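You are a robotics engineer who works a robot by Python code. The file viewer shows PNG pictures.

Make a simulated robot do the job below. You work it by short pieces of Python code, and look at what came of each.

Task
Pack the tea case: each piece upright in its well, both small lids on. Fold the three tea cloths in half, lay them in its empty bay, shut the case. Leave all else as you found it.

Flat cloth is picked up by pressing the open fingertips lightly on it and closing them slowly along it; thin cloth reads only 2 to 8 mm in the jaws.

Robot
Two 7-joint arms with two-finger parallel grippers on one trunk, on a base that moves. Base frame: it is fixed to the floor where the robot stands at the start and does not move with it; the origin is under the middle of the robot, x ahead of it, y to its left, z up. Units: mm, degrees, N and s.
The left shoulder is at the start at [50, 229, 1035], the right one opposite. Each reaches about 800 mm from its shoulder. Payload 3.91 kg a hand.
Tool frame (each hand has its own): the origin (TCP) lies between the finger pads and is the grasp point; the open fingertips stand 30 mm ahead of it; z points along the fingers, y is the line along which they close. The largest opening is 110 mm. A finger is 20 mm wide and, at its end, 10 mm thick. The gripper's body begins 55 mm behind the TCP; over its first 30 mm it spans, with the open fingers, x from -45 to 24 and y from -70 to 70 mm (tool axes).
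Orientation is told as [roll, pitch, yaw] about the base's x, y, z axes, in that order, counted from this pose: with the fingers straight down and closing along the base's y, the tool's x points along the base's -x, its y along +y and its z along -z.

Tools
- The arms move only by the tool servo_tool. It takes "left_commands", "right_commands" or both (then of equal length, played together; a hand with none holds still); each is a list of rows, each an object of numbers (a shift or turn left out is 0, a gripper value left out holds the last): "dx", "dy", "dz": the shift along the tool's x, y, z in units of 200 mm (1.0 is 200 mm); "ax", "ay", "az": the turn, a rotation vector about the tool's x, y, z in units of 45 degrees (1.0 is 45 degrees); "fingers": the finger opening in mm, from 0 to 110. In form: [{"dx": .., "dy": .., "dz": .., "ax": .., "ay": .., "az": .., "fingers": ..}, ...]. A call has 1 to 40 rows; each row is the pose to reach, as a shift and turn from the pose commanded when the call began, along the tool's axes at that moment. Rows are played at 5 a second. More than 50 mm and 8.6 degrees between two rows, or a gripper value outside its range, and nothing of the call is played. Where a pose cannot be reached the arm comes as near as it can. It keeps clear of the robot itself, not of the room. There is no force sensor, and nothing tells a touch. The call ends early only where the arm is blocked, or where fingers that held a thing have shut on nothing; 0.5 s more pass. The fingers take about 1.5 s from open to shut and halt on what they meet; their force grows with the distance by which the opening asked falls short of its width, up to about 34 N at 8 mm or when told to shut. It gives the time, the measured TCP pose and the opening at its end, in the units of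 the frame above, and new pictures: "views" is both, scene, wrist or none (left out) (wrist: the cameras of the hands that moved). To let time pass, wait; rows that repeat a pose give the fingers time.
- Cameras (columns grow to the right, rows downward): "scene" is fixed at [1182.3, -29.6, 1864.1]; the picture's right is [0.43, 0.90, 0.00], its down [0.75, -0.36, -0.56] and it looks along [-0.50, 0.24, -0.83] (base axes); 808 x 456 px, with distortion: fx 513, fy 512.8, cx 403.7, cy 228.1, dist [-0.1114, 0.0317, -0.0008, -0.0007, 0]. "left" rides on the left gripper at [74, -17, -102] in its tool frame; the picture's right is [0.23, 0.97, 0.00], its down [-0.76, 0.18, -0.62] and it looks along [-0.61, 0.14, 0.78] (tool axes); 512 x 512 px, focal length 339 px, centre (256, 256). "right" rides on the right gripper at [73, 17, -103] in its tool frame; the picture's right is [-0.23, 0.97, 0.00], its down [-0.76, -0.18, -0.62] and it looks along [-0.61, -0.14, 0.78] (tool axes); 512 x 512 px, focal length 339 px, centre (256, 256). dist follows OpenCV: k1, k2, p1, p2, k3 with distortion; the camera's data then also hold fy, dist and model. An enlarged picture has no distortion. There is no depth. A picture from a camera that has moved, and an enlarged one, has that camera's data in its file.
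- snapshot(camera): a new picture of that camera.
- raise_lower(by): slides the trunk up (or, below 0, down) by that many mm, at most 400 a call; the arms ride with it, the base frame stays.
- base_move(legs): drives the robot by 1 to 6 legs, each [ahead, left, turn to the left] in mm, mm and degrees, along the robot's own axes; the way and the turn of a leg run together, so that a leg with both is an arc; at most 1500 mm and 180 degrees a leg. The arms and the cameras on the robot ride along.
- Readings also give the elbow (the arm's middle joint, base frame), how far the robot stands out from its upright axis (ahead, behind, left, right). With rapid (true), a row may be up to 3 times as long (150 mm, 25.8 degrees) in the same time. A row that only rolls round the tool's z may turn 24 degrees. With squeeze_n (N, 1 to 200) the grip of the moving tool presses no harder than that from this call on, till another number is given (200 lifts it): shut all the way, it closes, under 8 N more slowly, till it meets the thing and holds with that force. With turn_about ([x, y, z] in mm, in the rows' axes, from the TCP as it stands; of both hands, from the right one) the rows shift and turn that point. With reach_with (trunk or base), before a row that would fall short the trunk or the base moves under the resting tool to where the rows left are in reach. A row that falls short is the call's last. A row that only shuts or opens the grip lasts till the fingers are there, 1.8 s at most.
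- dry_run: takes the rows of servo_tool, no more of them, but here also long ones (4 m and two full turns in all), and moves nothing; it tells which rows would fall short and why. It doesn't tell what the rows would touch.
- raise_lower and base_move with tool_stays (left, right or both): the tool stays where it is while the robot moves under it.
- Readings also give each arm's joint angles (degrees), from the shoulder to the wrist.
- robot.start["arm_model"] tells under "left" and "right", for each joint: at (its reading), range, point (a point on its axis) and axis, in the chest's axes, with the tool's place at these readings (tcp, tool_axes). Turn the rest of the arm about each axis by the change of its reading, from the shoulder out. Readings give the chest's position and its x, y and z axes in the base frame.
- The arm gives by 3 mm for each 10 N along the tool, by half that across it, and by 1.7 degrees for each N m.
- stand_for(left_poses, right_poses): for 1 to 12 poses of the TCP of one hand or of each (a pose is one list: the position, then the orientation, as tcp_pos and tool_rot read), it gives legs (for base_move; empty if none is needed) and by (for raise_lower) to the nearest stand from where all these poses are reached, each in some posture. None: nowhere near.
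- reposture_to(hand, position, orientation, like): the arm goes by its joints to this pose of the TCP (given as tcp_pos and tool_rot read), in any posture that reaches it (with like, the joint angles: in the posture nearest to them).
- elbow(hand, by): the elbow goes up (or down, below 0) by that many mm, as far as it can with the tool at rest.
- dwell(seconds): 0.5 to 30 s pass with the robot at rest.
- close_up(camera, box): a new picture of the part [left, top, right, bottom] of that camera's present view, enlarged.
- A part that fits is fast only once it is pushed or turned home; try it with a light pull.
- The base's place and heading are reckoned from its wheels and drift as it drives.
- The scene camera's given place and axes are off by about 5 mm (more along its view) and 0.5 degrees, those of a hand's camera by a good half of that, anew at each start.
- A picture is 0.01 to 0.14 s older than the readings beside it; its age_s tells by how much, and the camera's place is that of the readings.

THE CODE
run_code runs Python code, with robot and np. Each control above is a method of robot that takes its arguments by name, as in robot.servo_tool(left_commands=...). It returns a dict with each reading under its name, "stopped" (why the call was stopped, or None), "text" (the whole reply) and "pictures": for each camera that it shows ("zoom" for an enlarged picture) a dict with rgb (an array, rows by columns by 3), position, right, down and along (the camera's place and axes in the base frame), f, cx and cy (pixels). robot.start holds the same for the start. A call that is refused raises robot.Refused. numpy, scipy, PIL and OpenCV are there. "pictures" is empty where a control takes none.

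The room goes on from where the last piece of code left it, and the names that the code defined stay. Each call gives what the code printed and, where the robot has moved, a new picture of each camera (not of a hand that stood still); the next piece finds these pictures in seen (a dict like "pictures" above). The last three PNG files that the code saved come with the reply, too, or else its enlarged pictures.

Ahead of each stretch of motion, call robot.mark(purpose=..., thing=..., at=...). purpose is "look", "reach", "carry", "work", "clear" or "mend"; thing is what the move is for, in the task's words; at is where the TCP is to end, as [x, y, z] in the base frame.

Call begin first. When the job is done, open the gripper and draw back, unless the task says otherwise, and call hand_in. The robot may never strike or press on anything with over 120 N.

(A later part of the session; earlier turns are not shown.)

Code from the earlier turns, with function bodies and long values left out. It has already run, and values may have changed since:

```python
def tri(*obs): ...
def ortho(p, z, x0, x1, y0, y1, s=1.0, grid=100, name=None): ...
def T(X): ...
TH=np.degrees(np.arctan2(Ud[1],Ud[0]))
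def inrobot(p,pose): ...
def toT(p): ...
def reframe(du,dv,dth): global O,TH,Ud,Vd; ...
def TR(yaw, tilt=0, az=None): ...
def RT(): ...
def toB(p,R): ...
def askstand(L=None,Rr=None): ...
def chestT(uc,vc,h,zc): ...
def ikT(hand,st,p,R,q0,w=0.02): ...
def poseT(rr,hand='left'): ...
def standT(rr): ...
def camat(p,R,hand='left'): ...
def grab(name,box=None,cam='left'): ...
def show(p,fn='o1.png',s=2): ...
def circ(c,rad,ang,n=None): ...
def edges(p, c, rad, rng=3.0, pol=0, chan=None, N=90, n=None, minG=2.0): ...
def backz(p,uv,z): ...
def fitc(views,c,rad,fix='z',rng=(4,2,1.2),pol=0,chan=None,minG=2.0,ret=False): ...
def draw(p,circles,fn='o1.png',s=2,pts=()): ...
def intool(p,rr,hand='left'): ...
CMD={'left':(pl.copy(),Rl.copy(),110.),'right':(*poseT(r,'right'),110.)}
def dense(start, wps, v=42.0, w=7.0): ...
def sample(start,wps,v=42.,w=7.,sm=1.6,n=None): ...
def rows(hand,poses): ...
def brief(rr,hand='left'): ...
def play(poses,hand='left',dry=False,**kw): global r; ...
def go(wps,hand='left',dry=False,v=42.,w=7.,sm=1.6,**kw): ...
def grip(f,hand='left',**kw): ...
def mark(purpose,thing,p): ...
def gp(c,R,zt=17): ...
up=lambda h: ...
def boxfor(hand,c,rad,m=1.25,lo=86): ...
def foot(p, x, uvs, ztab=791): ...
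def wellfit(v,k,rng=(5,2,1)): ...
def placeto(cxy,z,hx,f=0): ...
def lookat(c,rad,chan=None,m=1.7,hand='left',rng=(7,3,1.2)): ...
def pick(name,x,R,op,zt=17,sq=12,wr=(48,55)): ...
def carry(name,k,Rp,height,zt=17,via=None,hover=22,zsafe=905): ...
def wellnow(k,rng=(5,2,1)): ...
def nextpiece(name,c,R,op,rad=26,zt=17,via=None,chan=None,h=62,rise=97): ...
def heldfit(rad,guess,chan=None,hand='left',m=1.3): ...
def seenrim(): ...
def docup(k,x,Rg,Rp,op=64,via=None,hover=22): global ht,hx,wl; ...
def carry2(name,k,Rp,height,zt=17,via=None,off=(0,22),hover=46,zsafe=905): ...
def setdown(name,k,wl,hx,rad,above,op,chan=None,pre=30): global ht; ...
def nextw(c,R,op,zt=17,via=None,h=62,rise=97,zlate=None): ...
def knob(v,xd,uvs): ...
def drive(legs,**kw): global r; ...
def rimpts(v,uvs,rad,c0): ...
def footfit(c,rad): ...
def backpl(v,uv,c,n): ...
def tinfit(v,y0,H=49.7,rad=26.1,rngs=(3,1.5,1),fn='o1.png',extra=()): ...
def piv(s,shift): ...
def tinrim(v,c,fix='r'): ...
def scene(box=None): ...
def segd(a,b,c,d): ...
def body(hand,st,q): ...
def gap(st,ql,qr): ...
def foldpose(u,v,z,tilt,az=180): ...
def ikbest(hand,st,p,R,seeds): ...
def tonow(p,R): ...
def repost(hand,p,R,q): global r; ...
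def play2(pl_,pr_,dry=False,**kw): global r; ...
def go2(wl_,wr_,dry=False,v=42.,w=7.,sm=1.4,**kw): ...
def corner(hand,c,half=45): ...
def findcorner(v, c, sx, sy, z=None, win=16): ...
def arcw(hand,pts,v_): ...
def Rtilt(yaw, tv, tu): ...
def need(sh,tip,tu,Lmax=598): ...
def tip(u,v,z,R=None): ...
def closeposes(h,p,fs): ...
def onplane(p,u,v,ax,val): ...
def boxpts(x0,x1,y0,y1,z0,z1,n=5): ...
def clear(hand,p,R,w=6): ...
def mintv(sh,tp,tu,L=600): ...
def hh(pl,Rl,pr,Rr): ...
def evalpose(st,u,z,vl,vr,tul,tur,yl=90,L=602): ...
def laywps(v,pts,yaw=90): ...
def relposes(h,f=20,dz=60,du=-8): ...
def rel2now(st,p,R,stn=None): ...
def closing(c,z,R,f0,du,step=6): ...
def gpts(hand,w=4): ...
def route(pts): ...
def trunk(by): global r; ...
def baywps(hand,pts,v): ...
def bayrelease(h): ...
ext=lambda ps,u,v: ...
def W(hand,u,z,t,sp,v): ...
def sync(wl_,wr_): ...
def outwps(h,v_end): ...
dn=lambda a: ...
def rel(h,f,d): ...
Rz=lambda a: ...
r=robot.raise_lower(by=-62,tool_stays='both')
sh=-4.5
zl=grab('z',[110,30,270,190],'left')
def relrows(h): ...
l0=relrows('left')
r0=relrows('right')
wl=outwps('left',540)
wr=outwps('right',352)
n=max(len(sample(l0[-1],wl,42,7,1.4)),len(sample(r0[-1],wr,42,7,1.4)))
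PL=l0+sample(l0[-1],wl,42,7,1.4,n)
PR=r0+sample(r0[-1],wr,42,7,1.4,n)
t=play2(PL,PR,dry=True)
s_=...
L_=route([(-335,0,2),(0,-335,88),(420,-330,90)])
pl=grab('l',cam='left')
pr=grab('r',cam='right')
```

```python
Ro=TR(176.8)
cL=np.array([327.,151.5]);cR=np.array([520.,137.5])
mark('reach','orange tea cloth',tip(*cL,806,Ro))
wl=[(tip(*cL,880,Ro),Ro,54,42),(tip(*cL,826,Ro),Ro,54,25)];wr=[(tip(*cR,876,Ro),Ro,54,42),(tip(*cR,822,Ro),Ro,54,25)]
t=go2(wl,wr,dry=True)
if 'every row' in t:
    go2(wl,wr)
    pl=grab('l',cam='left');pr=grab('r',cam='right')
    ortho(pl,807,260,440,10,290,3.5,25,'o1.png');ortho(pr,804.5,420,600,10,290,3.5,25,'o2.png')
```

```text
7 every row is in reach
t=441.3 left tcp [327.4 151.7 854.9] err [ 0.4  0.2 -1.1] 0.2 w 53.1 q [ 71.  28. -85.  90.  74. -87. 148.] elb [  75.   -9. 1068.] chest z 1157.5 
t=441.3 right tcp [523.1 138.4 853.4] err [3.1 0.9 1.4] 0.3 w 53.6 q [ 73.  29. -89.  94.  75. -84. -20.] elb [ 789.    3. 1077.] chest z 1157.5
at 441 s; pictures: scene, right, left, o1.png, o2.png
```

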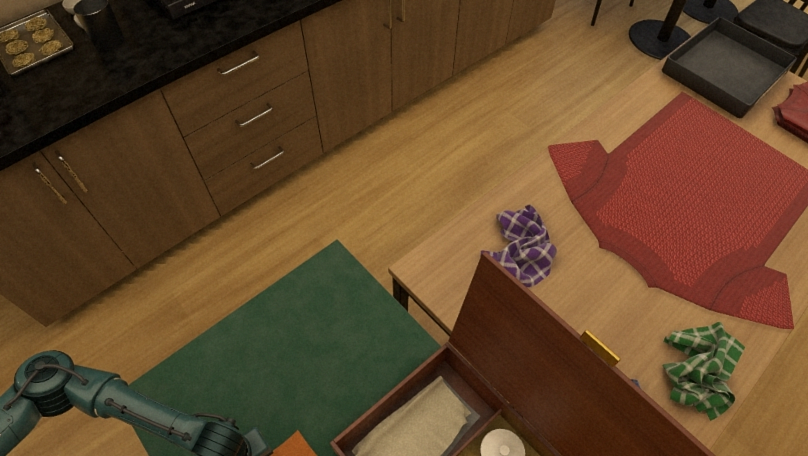

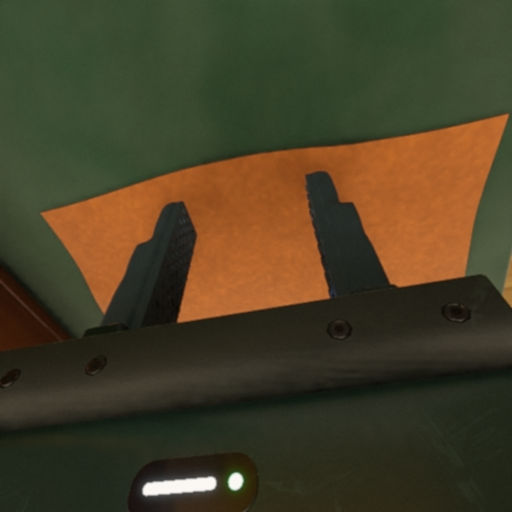

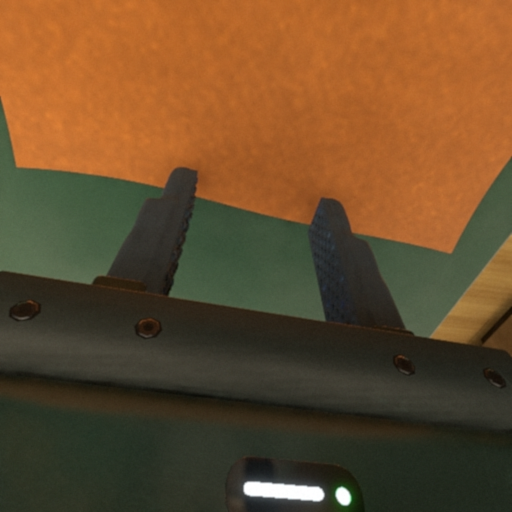

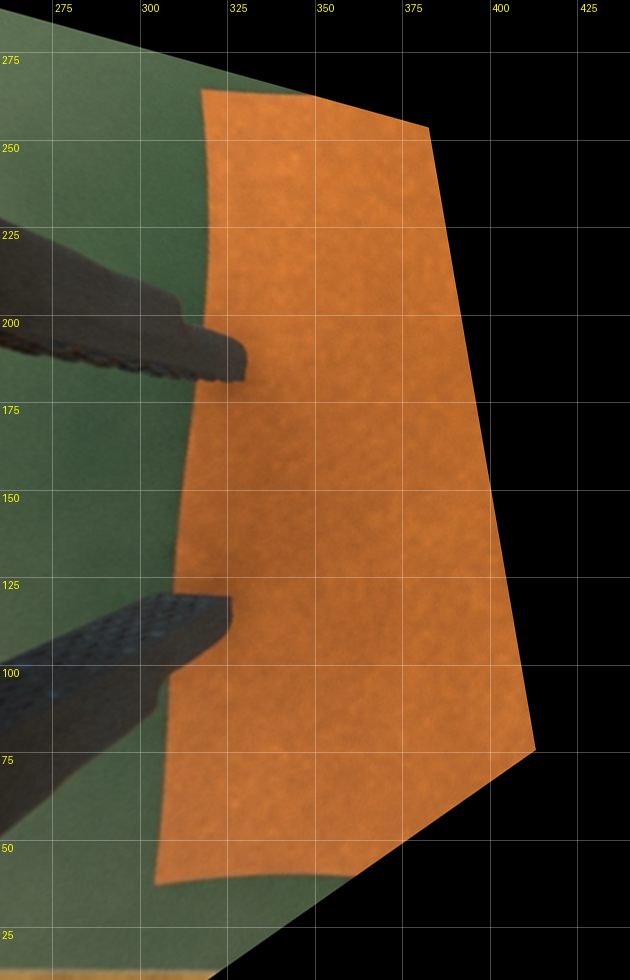

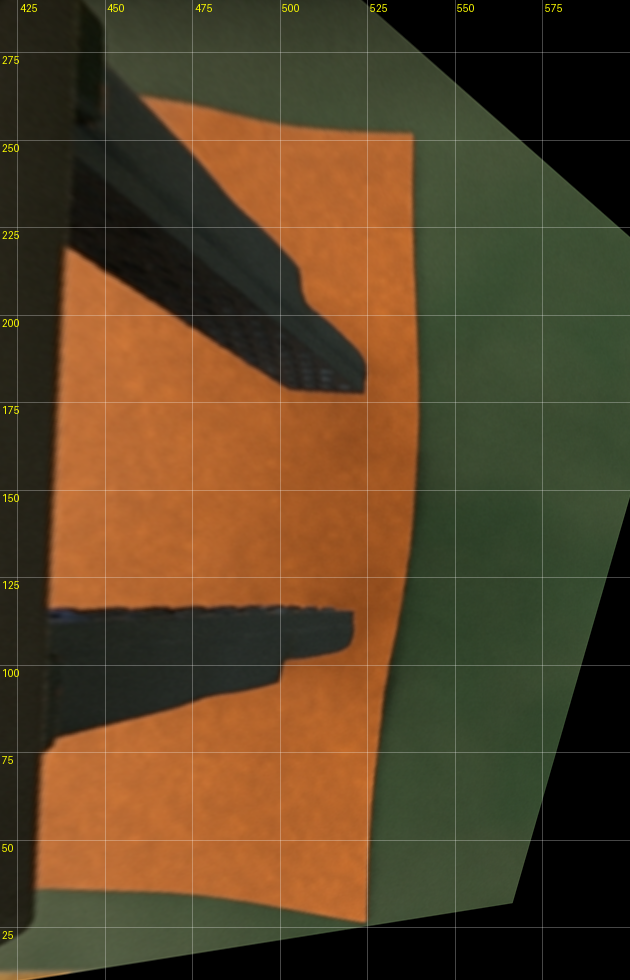

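```python
cL=np.array([329.,151.8]);cR=np.array([518.,135.3])
PL=[(tip(*cL,815,Ro),Ro,54),(tip(*cL,808.5,Ro),Ro,54),(tip(*cL,806.2,Ro),Ro,54)]
PR=[(tip(*cR,811,Ro),Ro,54),(tip(*cR,804.5,Ro),Ro,54),(tip(*cR,802,Ro),Ro,54)]
play2(PL,PR)
pl=grab('l',cam='left');pr=grab('r',cam='right')
ortho(pl,807,260,440,10,290,3.5,25,'o1.png');ortho(pr,804.5,420,600,10,290,3.5,25,'o2.png')
```

```text
t=442.3 left tcp [329.4 152.  837.6] err [0.4 0.2 1.4] 0.1 w 53.1 q [ 70.  27. -85.  89.  72. -85. 148.] elb [  78.   -9. 1060.] chest z 1157.7 
t=442.3 right tcp [520.7 135.9 834.4] err [2.7 0.6 2.4] 0.3 w 53.6 q [ 71.  28. -89.  93.  73. -83. -20.] elb [ 787.    2. 1068.] chest z 1157.7
at 442 s; pictures: scene, right, left, o1.png, o2.png
```

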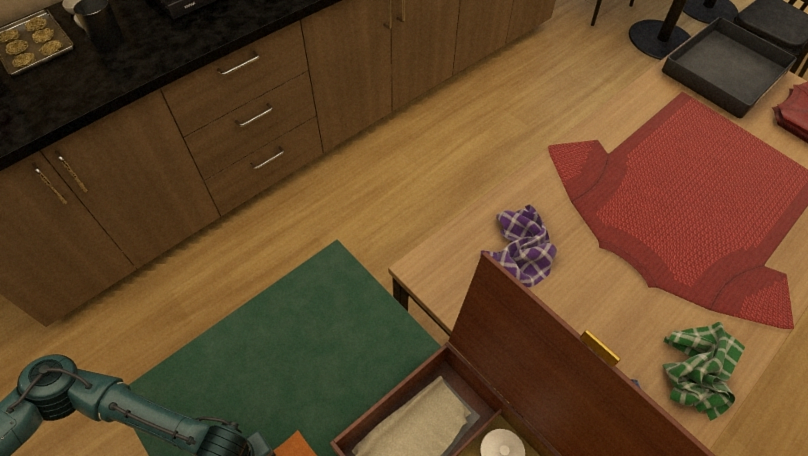

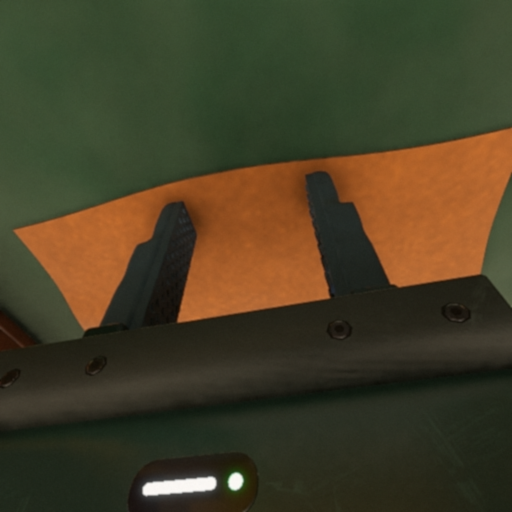

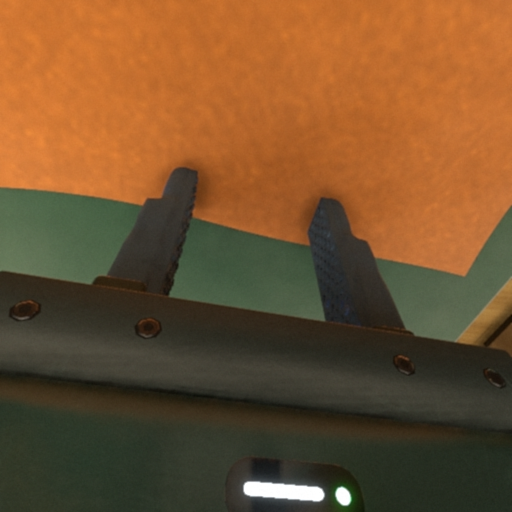

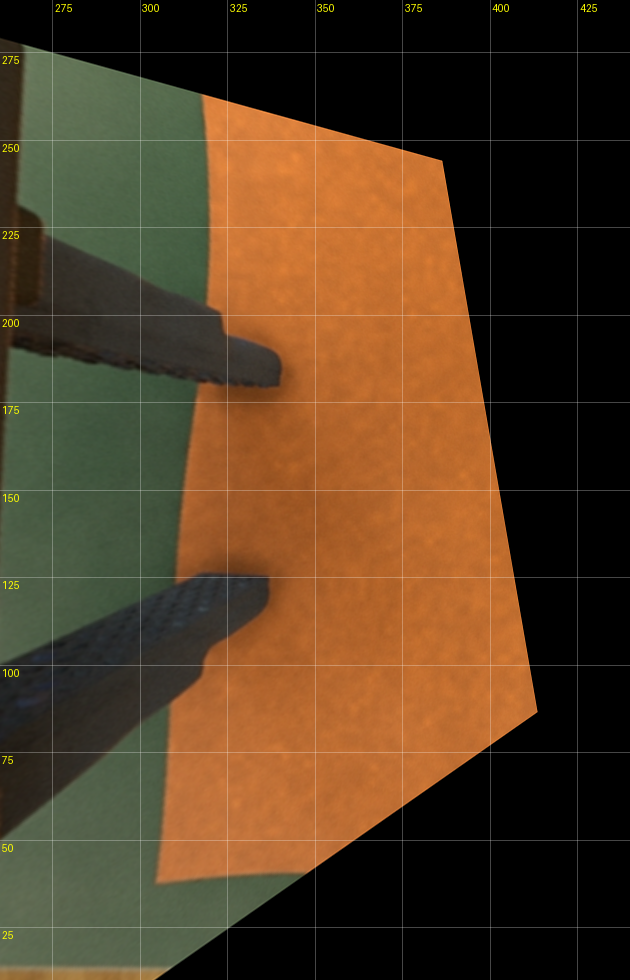

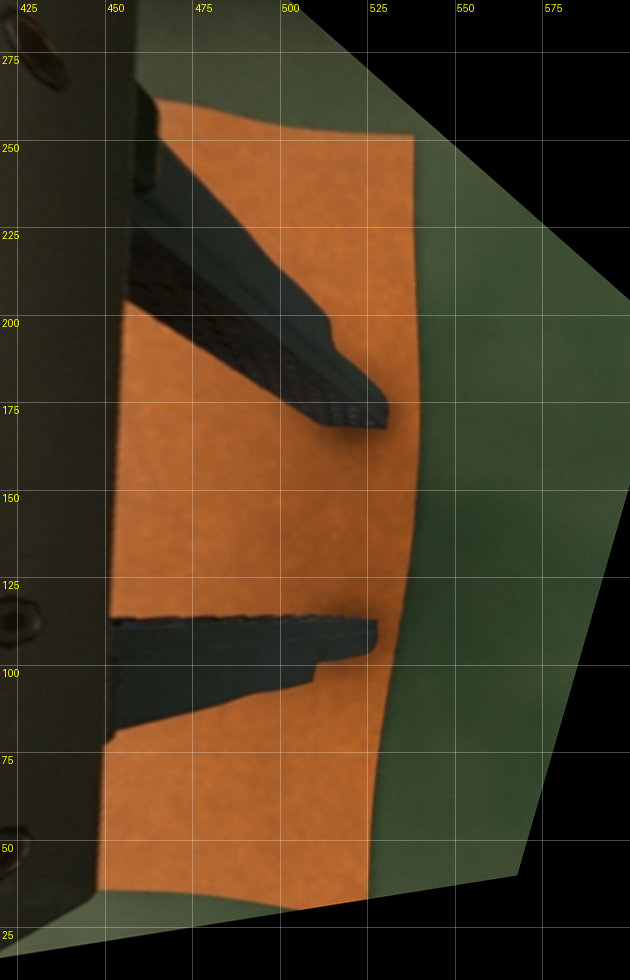

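```python
mark('work','orange tea cloth',tip(*cL,806,Ro))
d_=0.56*dn(176.8)
play2(closing(cL,806.0,Ro,54,d_),closing(cR,801.2,Ro,54,d_))
pl=grab('l',cam='left');pr=grab('r',cam='right')
ortho(pl,807,260,440,10,290,3.5,25,'o1.png');ortho(pr,804.5,420,600,10,290,3.5,25,'o2.png')
```

```text
t=446.5 left tcp [324.9 152.5 837.5] err [1.5 0.4 0.8] 0.5 w 0.0 q [ 70.  28. -85.  89.  72. -85. 147.] elb [  75.  -11. 1060.] chest z 1157.5 
t=446.5 right tcp [516.8 137.5 834.5] err [4.3 1.9 2.6] 0.1 w 2.4 q [ 71.  27. -89.  92.  73. -83. -20.] elb [ 783.    3. 1067.] chest z 1157.5
at 447 s; pictures: scene, right, left, o1.png, o2.png
```

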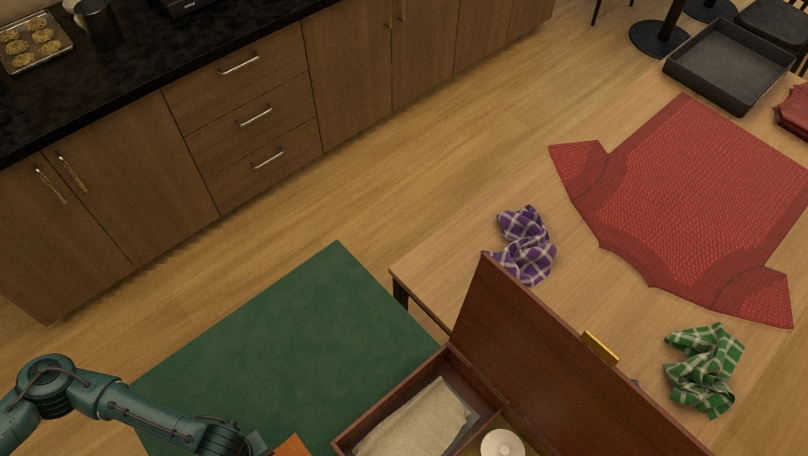

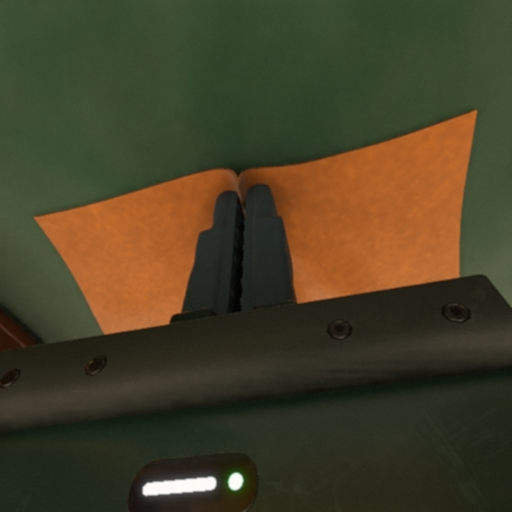

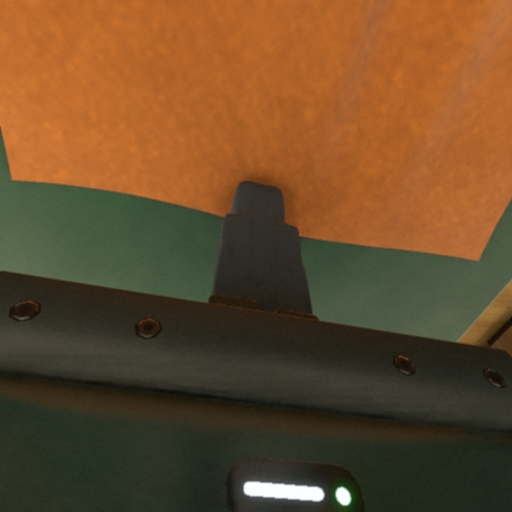

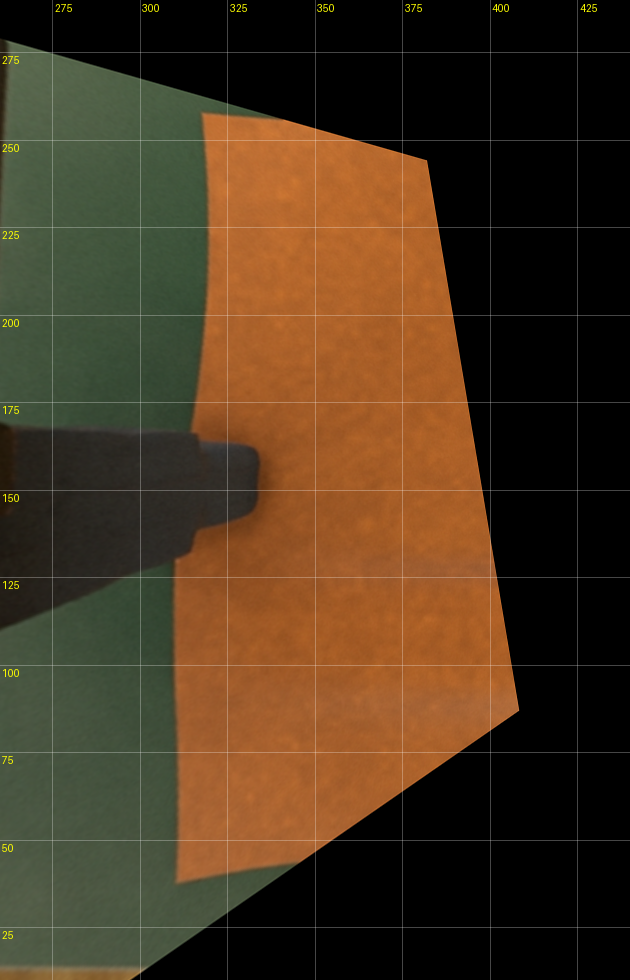

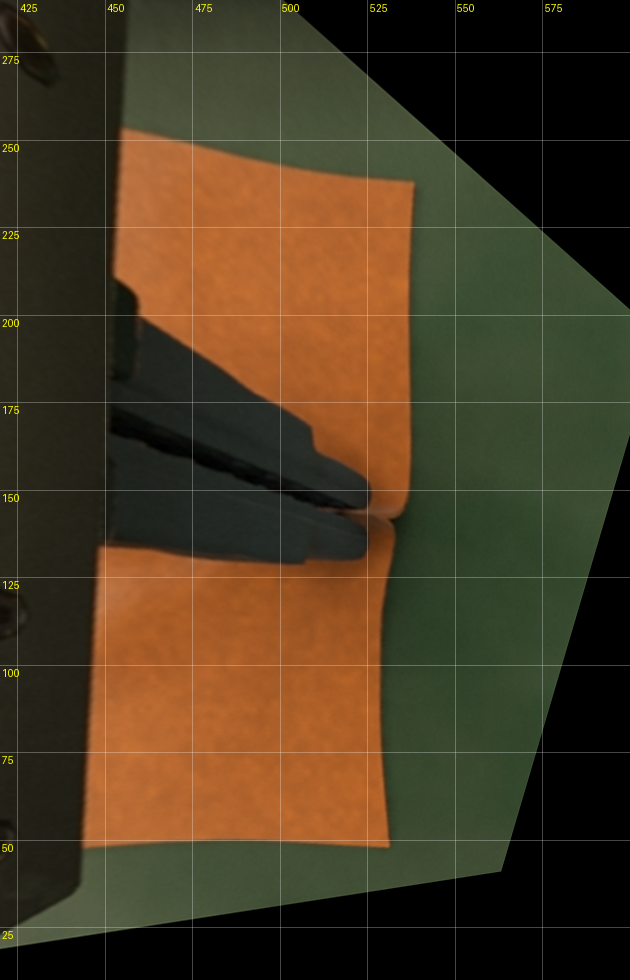

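```python
cL=np.array([330.,148.5])
mark('mend','orange tea cloth',tip(*cL,806,Ro))
PL=[(tip(324,152,814,Ro),Ro,0),(tip(326,151,817,Ro),Ro,22),(tip(328,150,817,Ro),Ro,42),(tip(329.5,149,816,Ro),Ro,54),(tip(*cL,812,Ro),Ro,54),(tip(*cL,807.5,Ro),Ro,54),(tip(*cL,805.2,Ro),Ro,54)]
play(PL,'left')
pl=grab('l',cam='left');ortho(pl,807,260,440,10,290,3.5,25,'o1.png')
show(grab('z',[150,130,370,290],'left'),'o2.png',2);print(poseT(r,'left')[1].round(4).tolist(),r['left_tool_rot'])
```

```text
t=448.3 left tcp [330.6 148.8 837.4] err [0.6 0.3 2.2] 0.6 w 53.9 q [ 69.  27. -85.  90.  71. -85. 148.] elb [  77.  -10. 1058.] chest z 1157.7 
[[0.998, -0.0624, -0.0048], [-0.0623, -0.998, 0.0073], [-0.0052, -0.007, -1.0]] [-0.4, -0.3, -166.4]
at 448 s; pictures: scene, left, o1.png, o2.png
```

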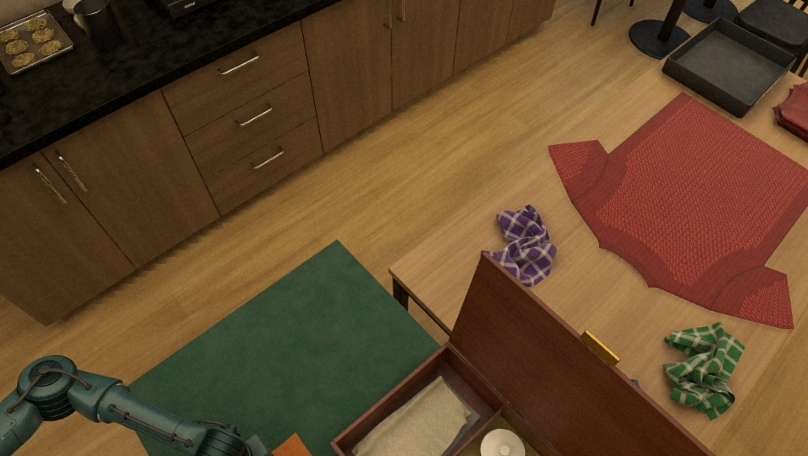

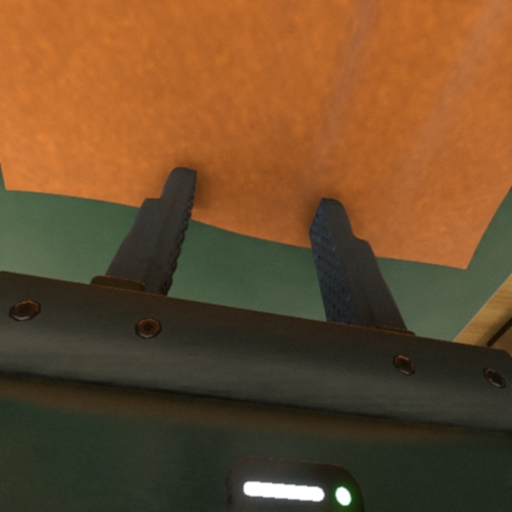

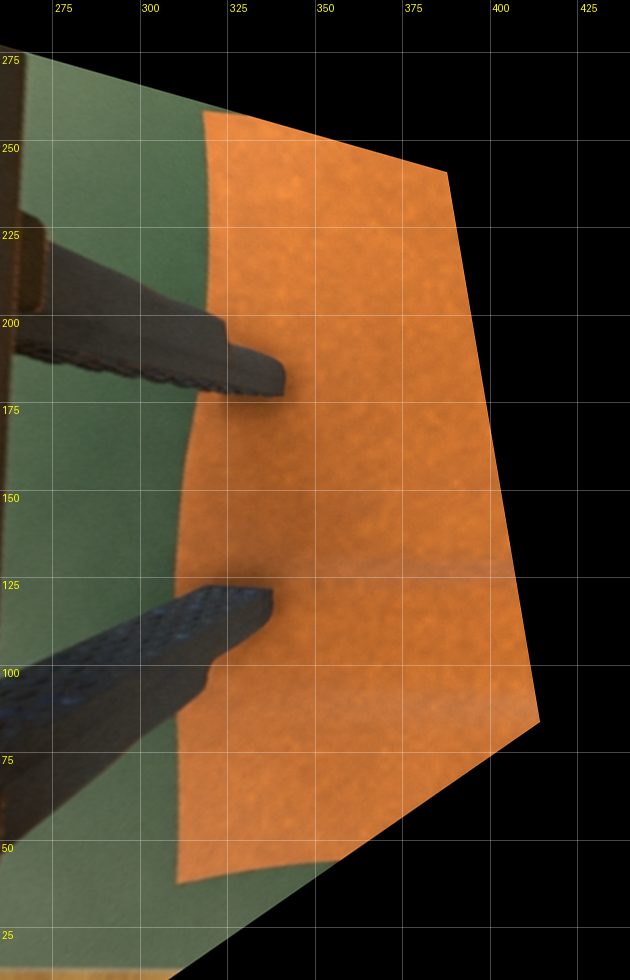

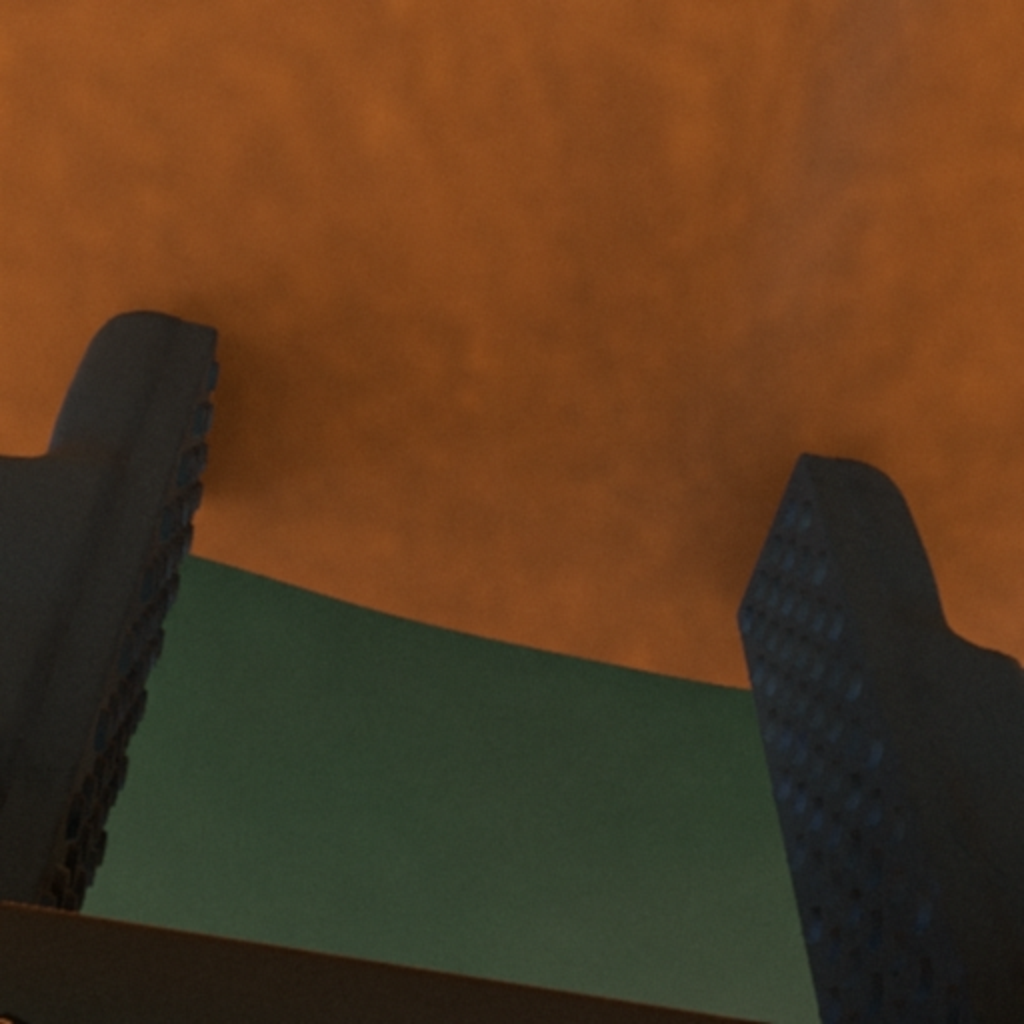

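```python
PL=[(tip(cL[0]+0.56*(i+1),cL[1],805.1,Ro),Ro,f) for i,f in enumerate([49,44,39,34])]
play(PL,'left')
pl=grab('l',cam='left');ortho(pl,807,260,440,10,290,3.5,25,'o1.png')
show(grab('z',[150,130,370,290],'left'),'o2.png',2)
```

```text
t=450.0 left tcp [332.2 150.1 837.3] err [-0.1  1.6  2.2] 0.5 w 33.9 q [ 69.  27. -85.  89.  71. -85. 148.] elb [  79.  -10. 1057.] chest z 1157.6
at 450 s; pictures: scene, left, o1.png, o2.png
```

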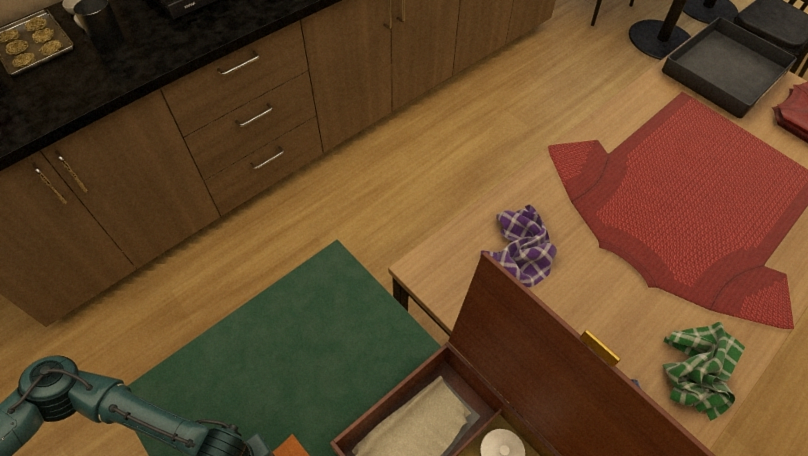

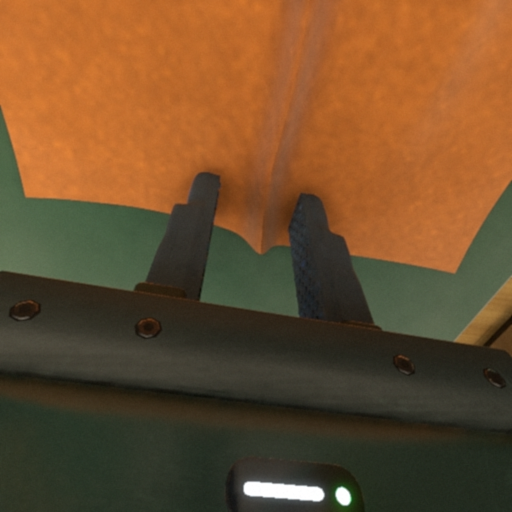

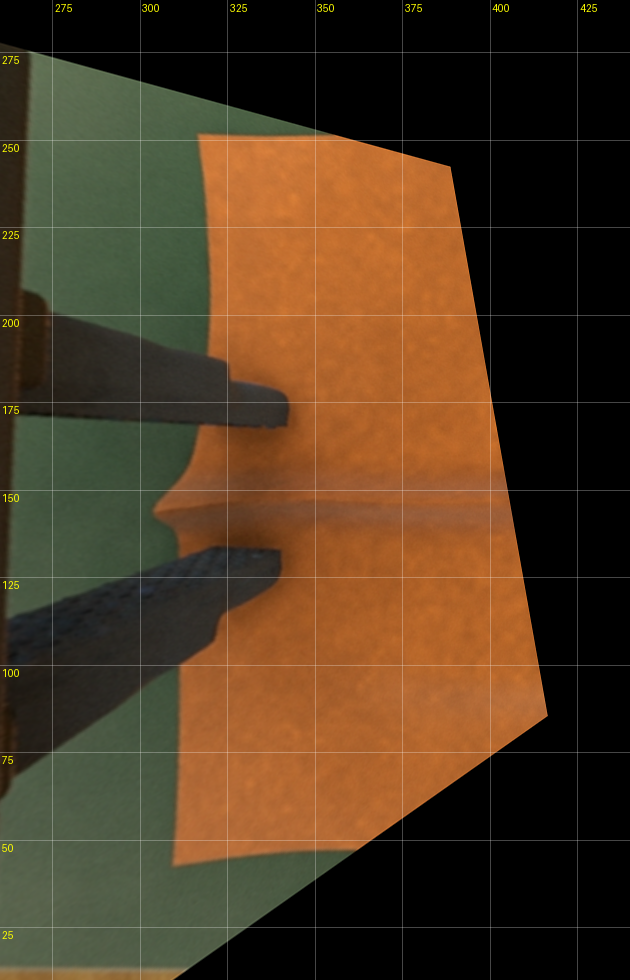

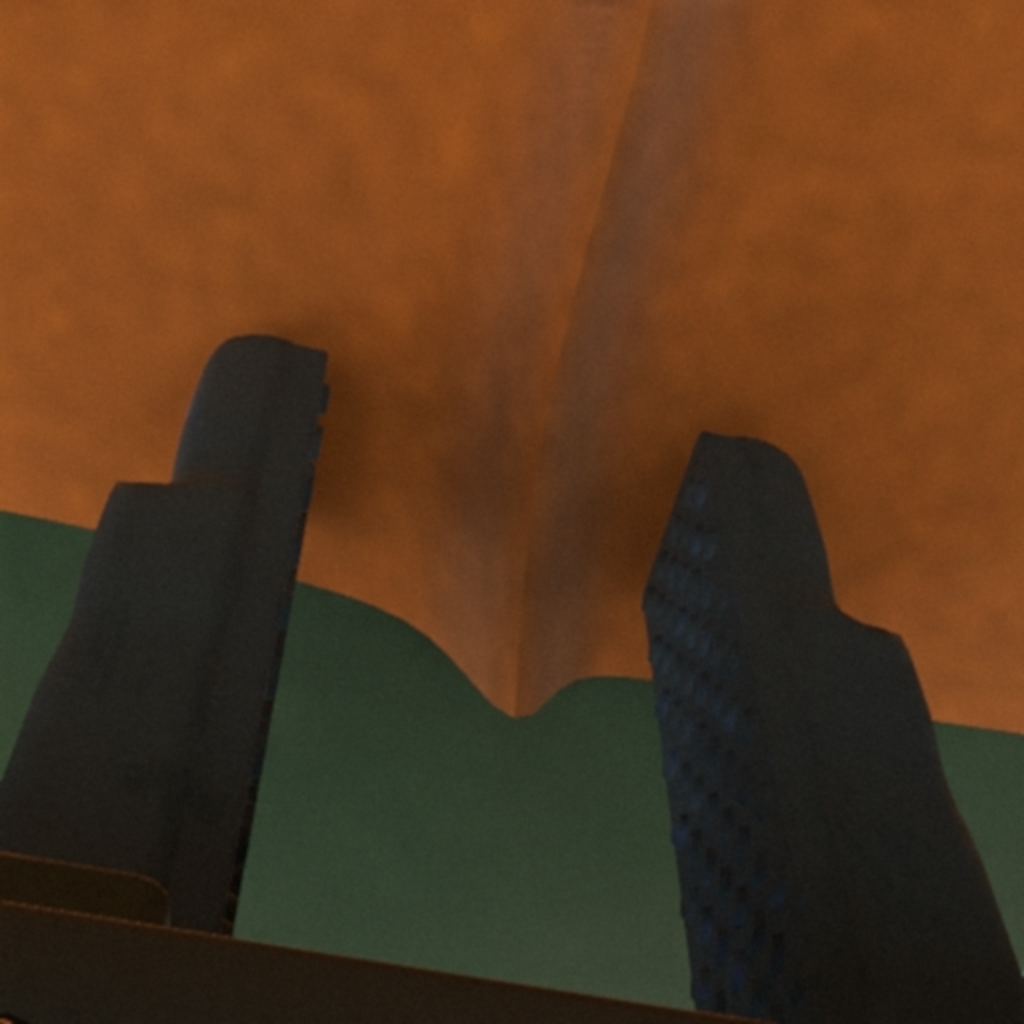

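```python
u0=CMD['left'][0][0]
PL=[(tip(u0-0.56*(i+1),cL[1]-0.2*(i+1),805.1+0.1*i,Ro),Ro,f) for i,f in enumerate([28,22,16,10,0,0])]
play(PL,'left')
pl=grab('l',cam='left');ortho(pl,807,260,440,10,290,3.5,25,'o1.png')
pr=grab('r',cam='right');ortho(pr,804.5,420,600,10,290,3.5,25,'o2.png');brief(r,'right')
```

```text
t=457.1 left tcp [331.7 147.4 837.2] err [2.9 0.1 1.6] 0.3 w 2.7 q [ 70.  27. -86.  90.  72. -85. 148.] elb [  77.   -9. 1061.] chest z 1157.7 
t=457.1 right tcp [516.3 137.3 834.5] err [3.9 1.7 2.6] 0.1 w 2.4 q [ 71.  27. -89.  92.  73. -83. -20.] elb [ 782.    3. 1067.] chest z 1157.7
at 457 s; pictures: scene, left, o1.png, o2.png
```

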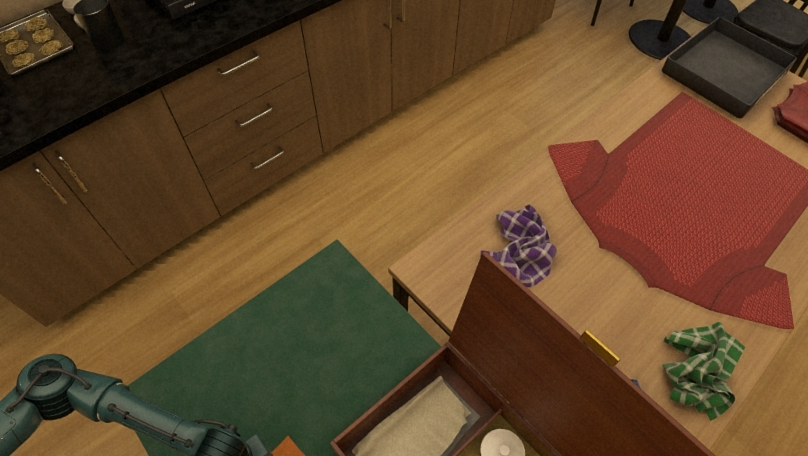

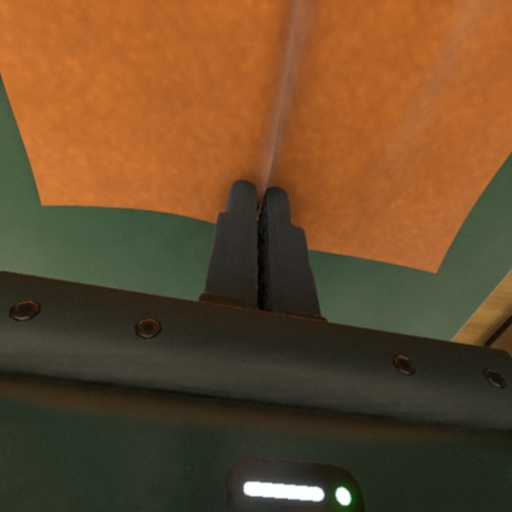

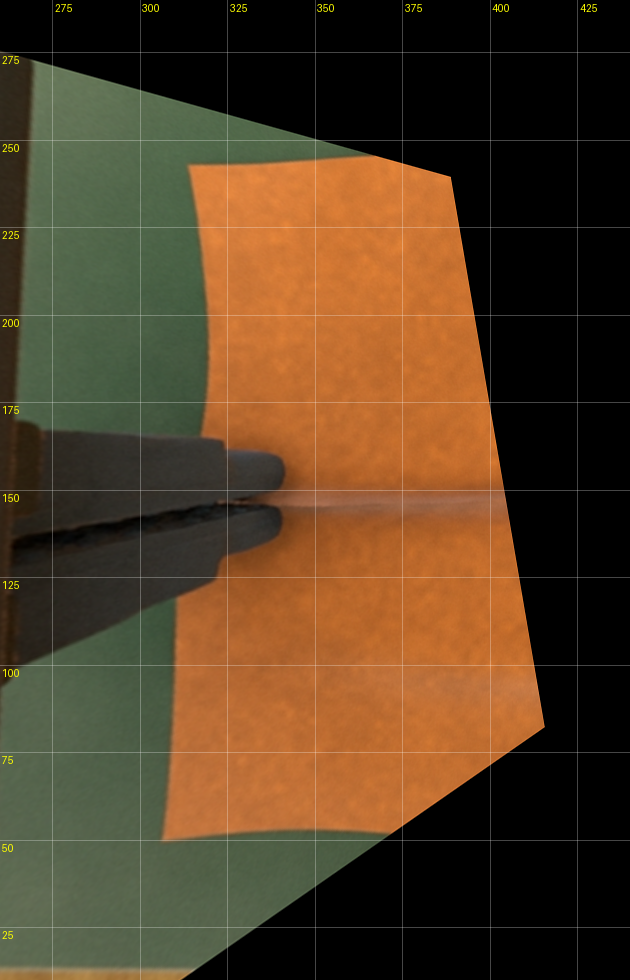

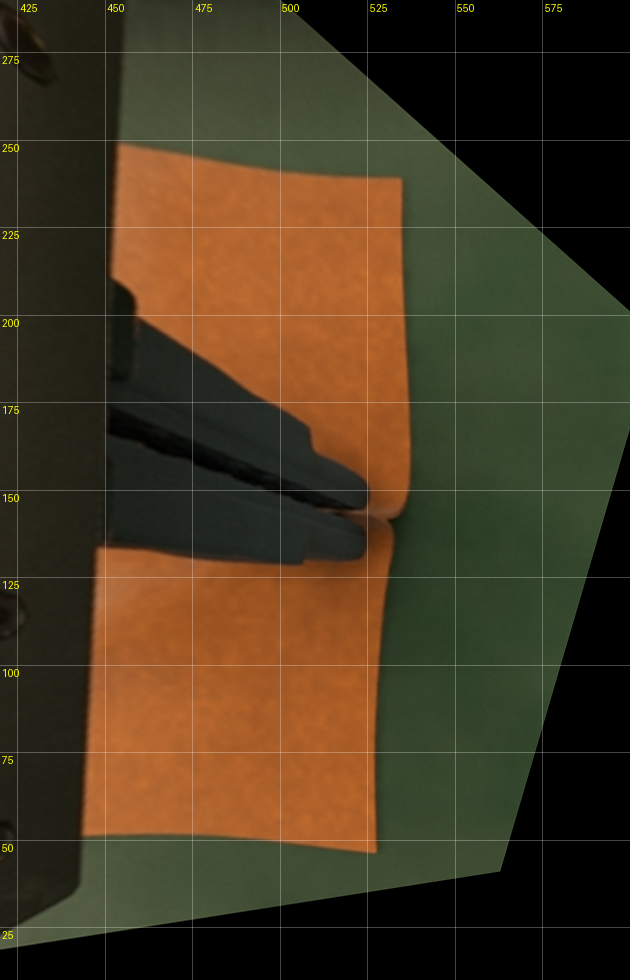

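```python
b=T(r['robot x, y, heading'][:2]);hd=r['robot x, y, heading'][2]-TH;print(b,hd)
def relp(a,l,z,tilt):
    p=b+a*dn(hd)+l*dn(hd+90);R=TR(hd+90,tilt,hd);return tip(p[0],p[1],z,R),R
pl1,Rl1=relp(500,96,1068,18);pr1,Rr1=relp(503,-89,1065,18)
wl=[(tip(330,148,850,Ro),Ro,0,16),(tip(331,155,940,TR(178.5,5,90)),TR(178.5,5,90),0,28),(pl1,Rl1,0,34)]
wr=[(tip(513.5,137,846,Ro),Ro,0,16),(tip(515,150,937,TR(178.5,5,90)),TR(178.5,5,90),0,28),(pr1,Rr1,0,34)]
print(pl1,pr1)
L,Rr=sync(wl,wr)
t=go2(L,Rr,dry=True)
if 'every row' in t:
    mark('work','orange tea cloth',pl1)
    go2(L,Rr)
    show(grab('l',cam='left'),'o1.png',1.5);show(grab('r',cam='right'),'o2.png',2)
```

```text
[ 431.7 -319.6] 90.92598468611484
[ 327.8  169.5 1096.5] [ 512.7  175.5 1093.5]
12 every row is in reach
t=460.0 left tcp [ 328.9  170.  1095.6] err [ 1.1  0.5 -0.9] 0.3 w 2.5 q [  94.   29.  -73.  100.   79. -102.  158.] elb [  66.    1. 1181.] chest z 1157.2 
t=460.0 right tcp [ 515.7  175.4 1094.9] err [ 3.  -0.1  1.4] 0.3 w 2.4 q [ 97.  28. -77.  99.  81. -99. -21.] elb [ 788.   13. 1195.] chest z 1157.2
at 461 s; pictures: scene, right, left, o1.png, o2.png
```

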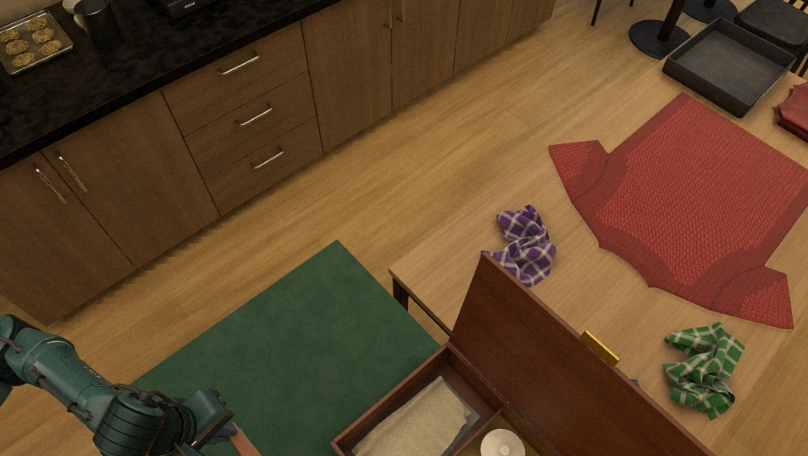

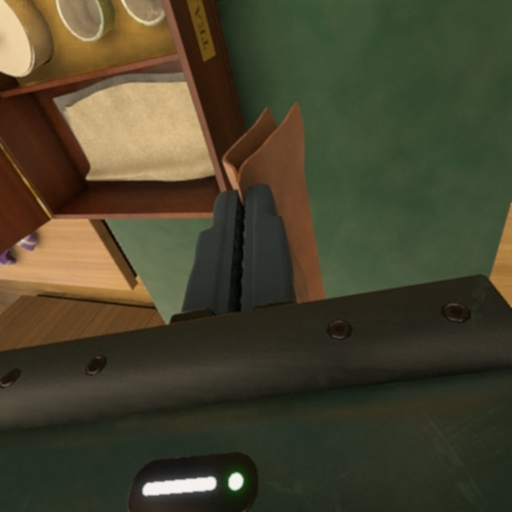

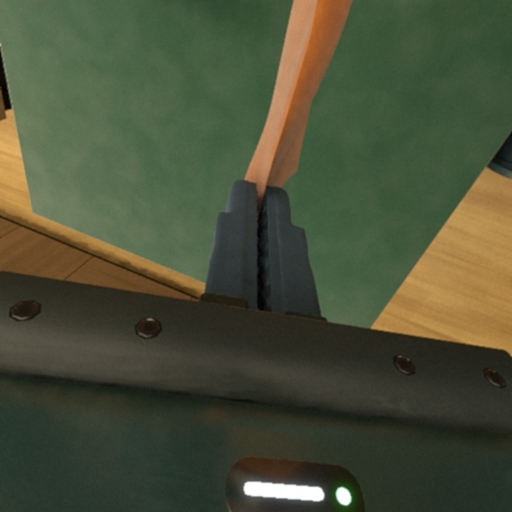

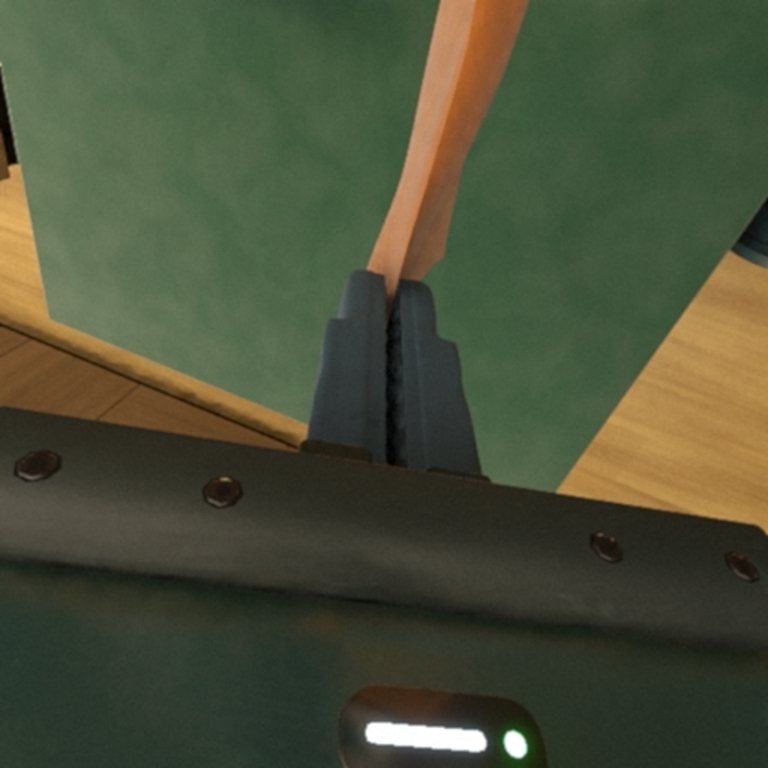

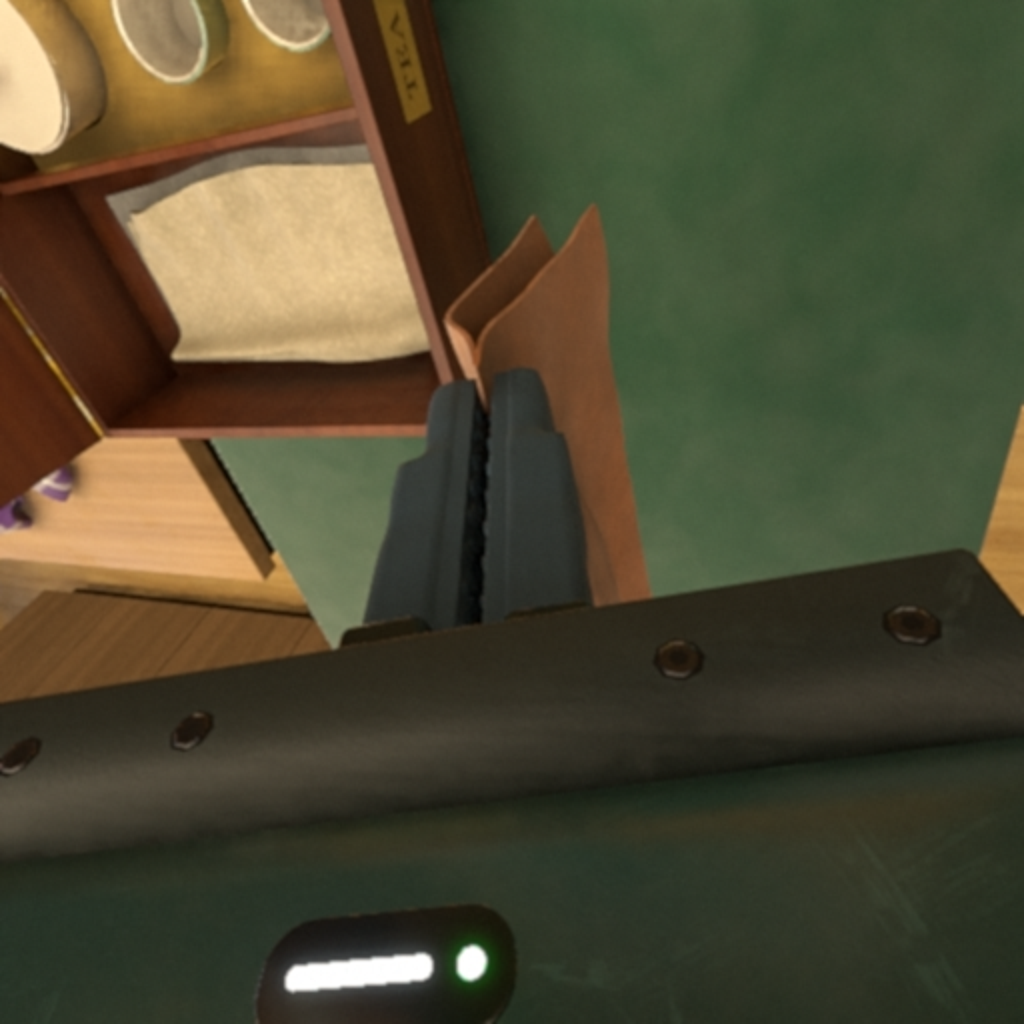

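```python
z=grab('z',[30,50,230,250],'right');show(z,'o3.png',2)
mark('carry','orange tea cloth',tip(200,536,1068))
L_=route([(0,-328,88),(-335,3,2),(-300,440,0)]);print(L_)
drive(L_);print(r['text'][:200])
pl=grab('l',cam='left');pr=grab('r',cam='right')
ortho(pl,805,-40,450,400,660,2.2,25,'o1.png');ortho(pr,889,300,620,250,620,2.5,25,'o2.png')
```

```text
[[-12.449911196737439, 431.6502422331118, -2.9259846861148446], [-3.112486570973308, 518.229014066998, -86.0], [42.62353488914468, 436.3447612565157, -2.0]]
base [-296.8  443. ] 0.1 None
t=473.8 left tcp [ 197.9  542.4 1095.4] err [ 0.5 -1.1 -0.9] 0.3 w 2.7 q [  94.   29.  -73.  100.   79. -102.  158.] elb [  33.  808. 1181.] chest z 1157.1 
clock: 473.8
left_tcp_pos: [686.0, 129.7, 1095.4]
left_tool_rot: [-18.2, 0.0, 107.2]
left_gripper_width: 2.7
left_joint angles: [93.6, 29.2, -72.8, 100.0, 79.0, -101.7, 157.7]
left_elbow: [450.0, 335.
at 474 s; pictures: scene, right, left, o3.png, o1.png, o2.png
```

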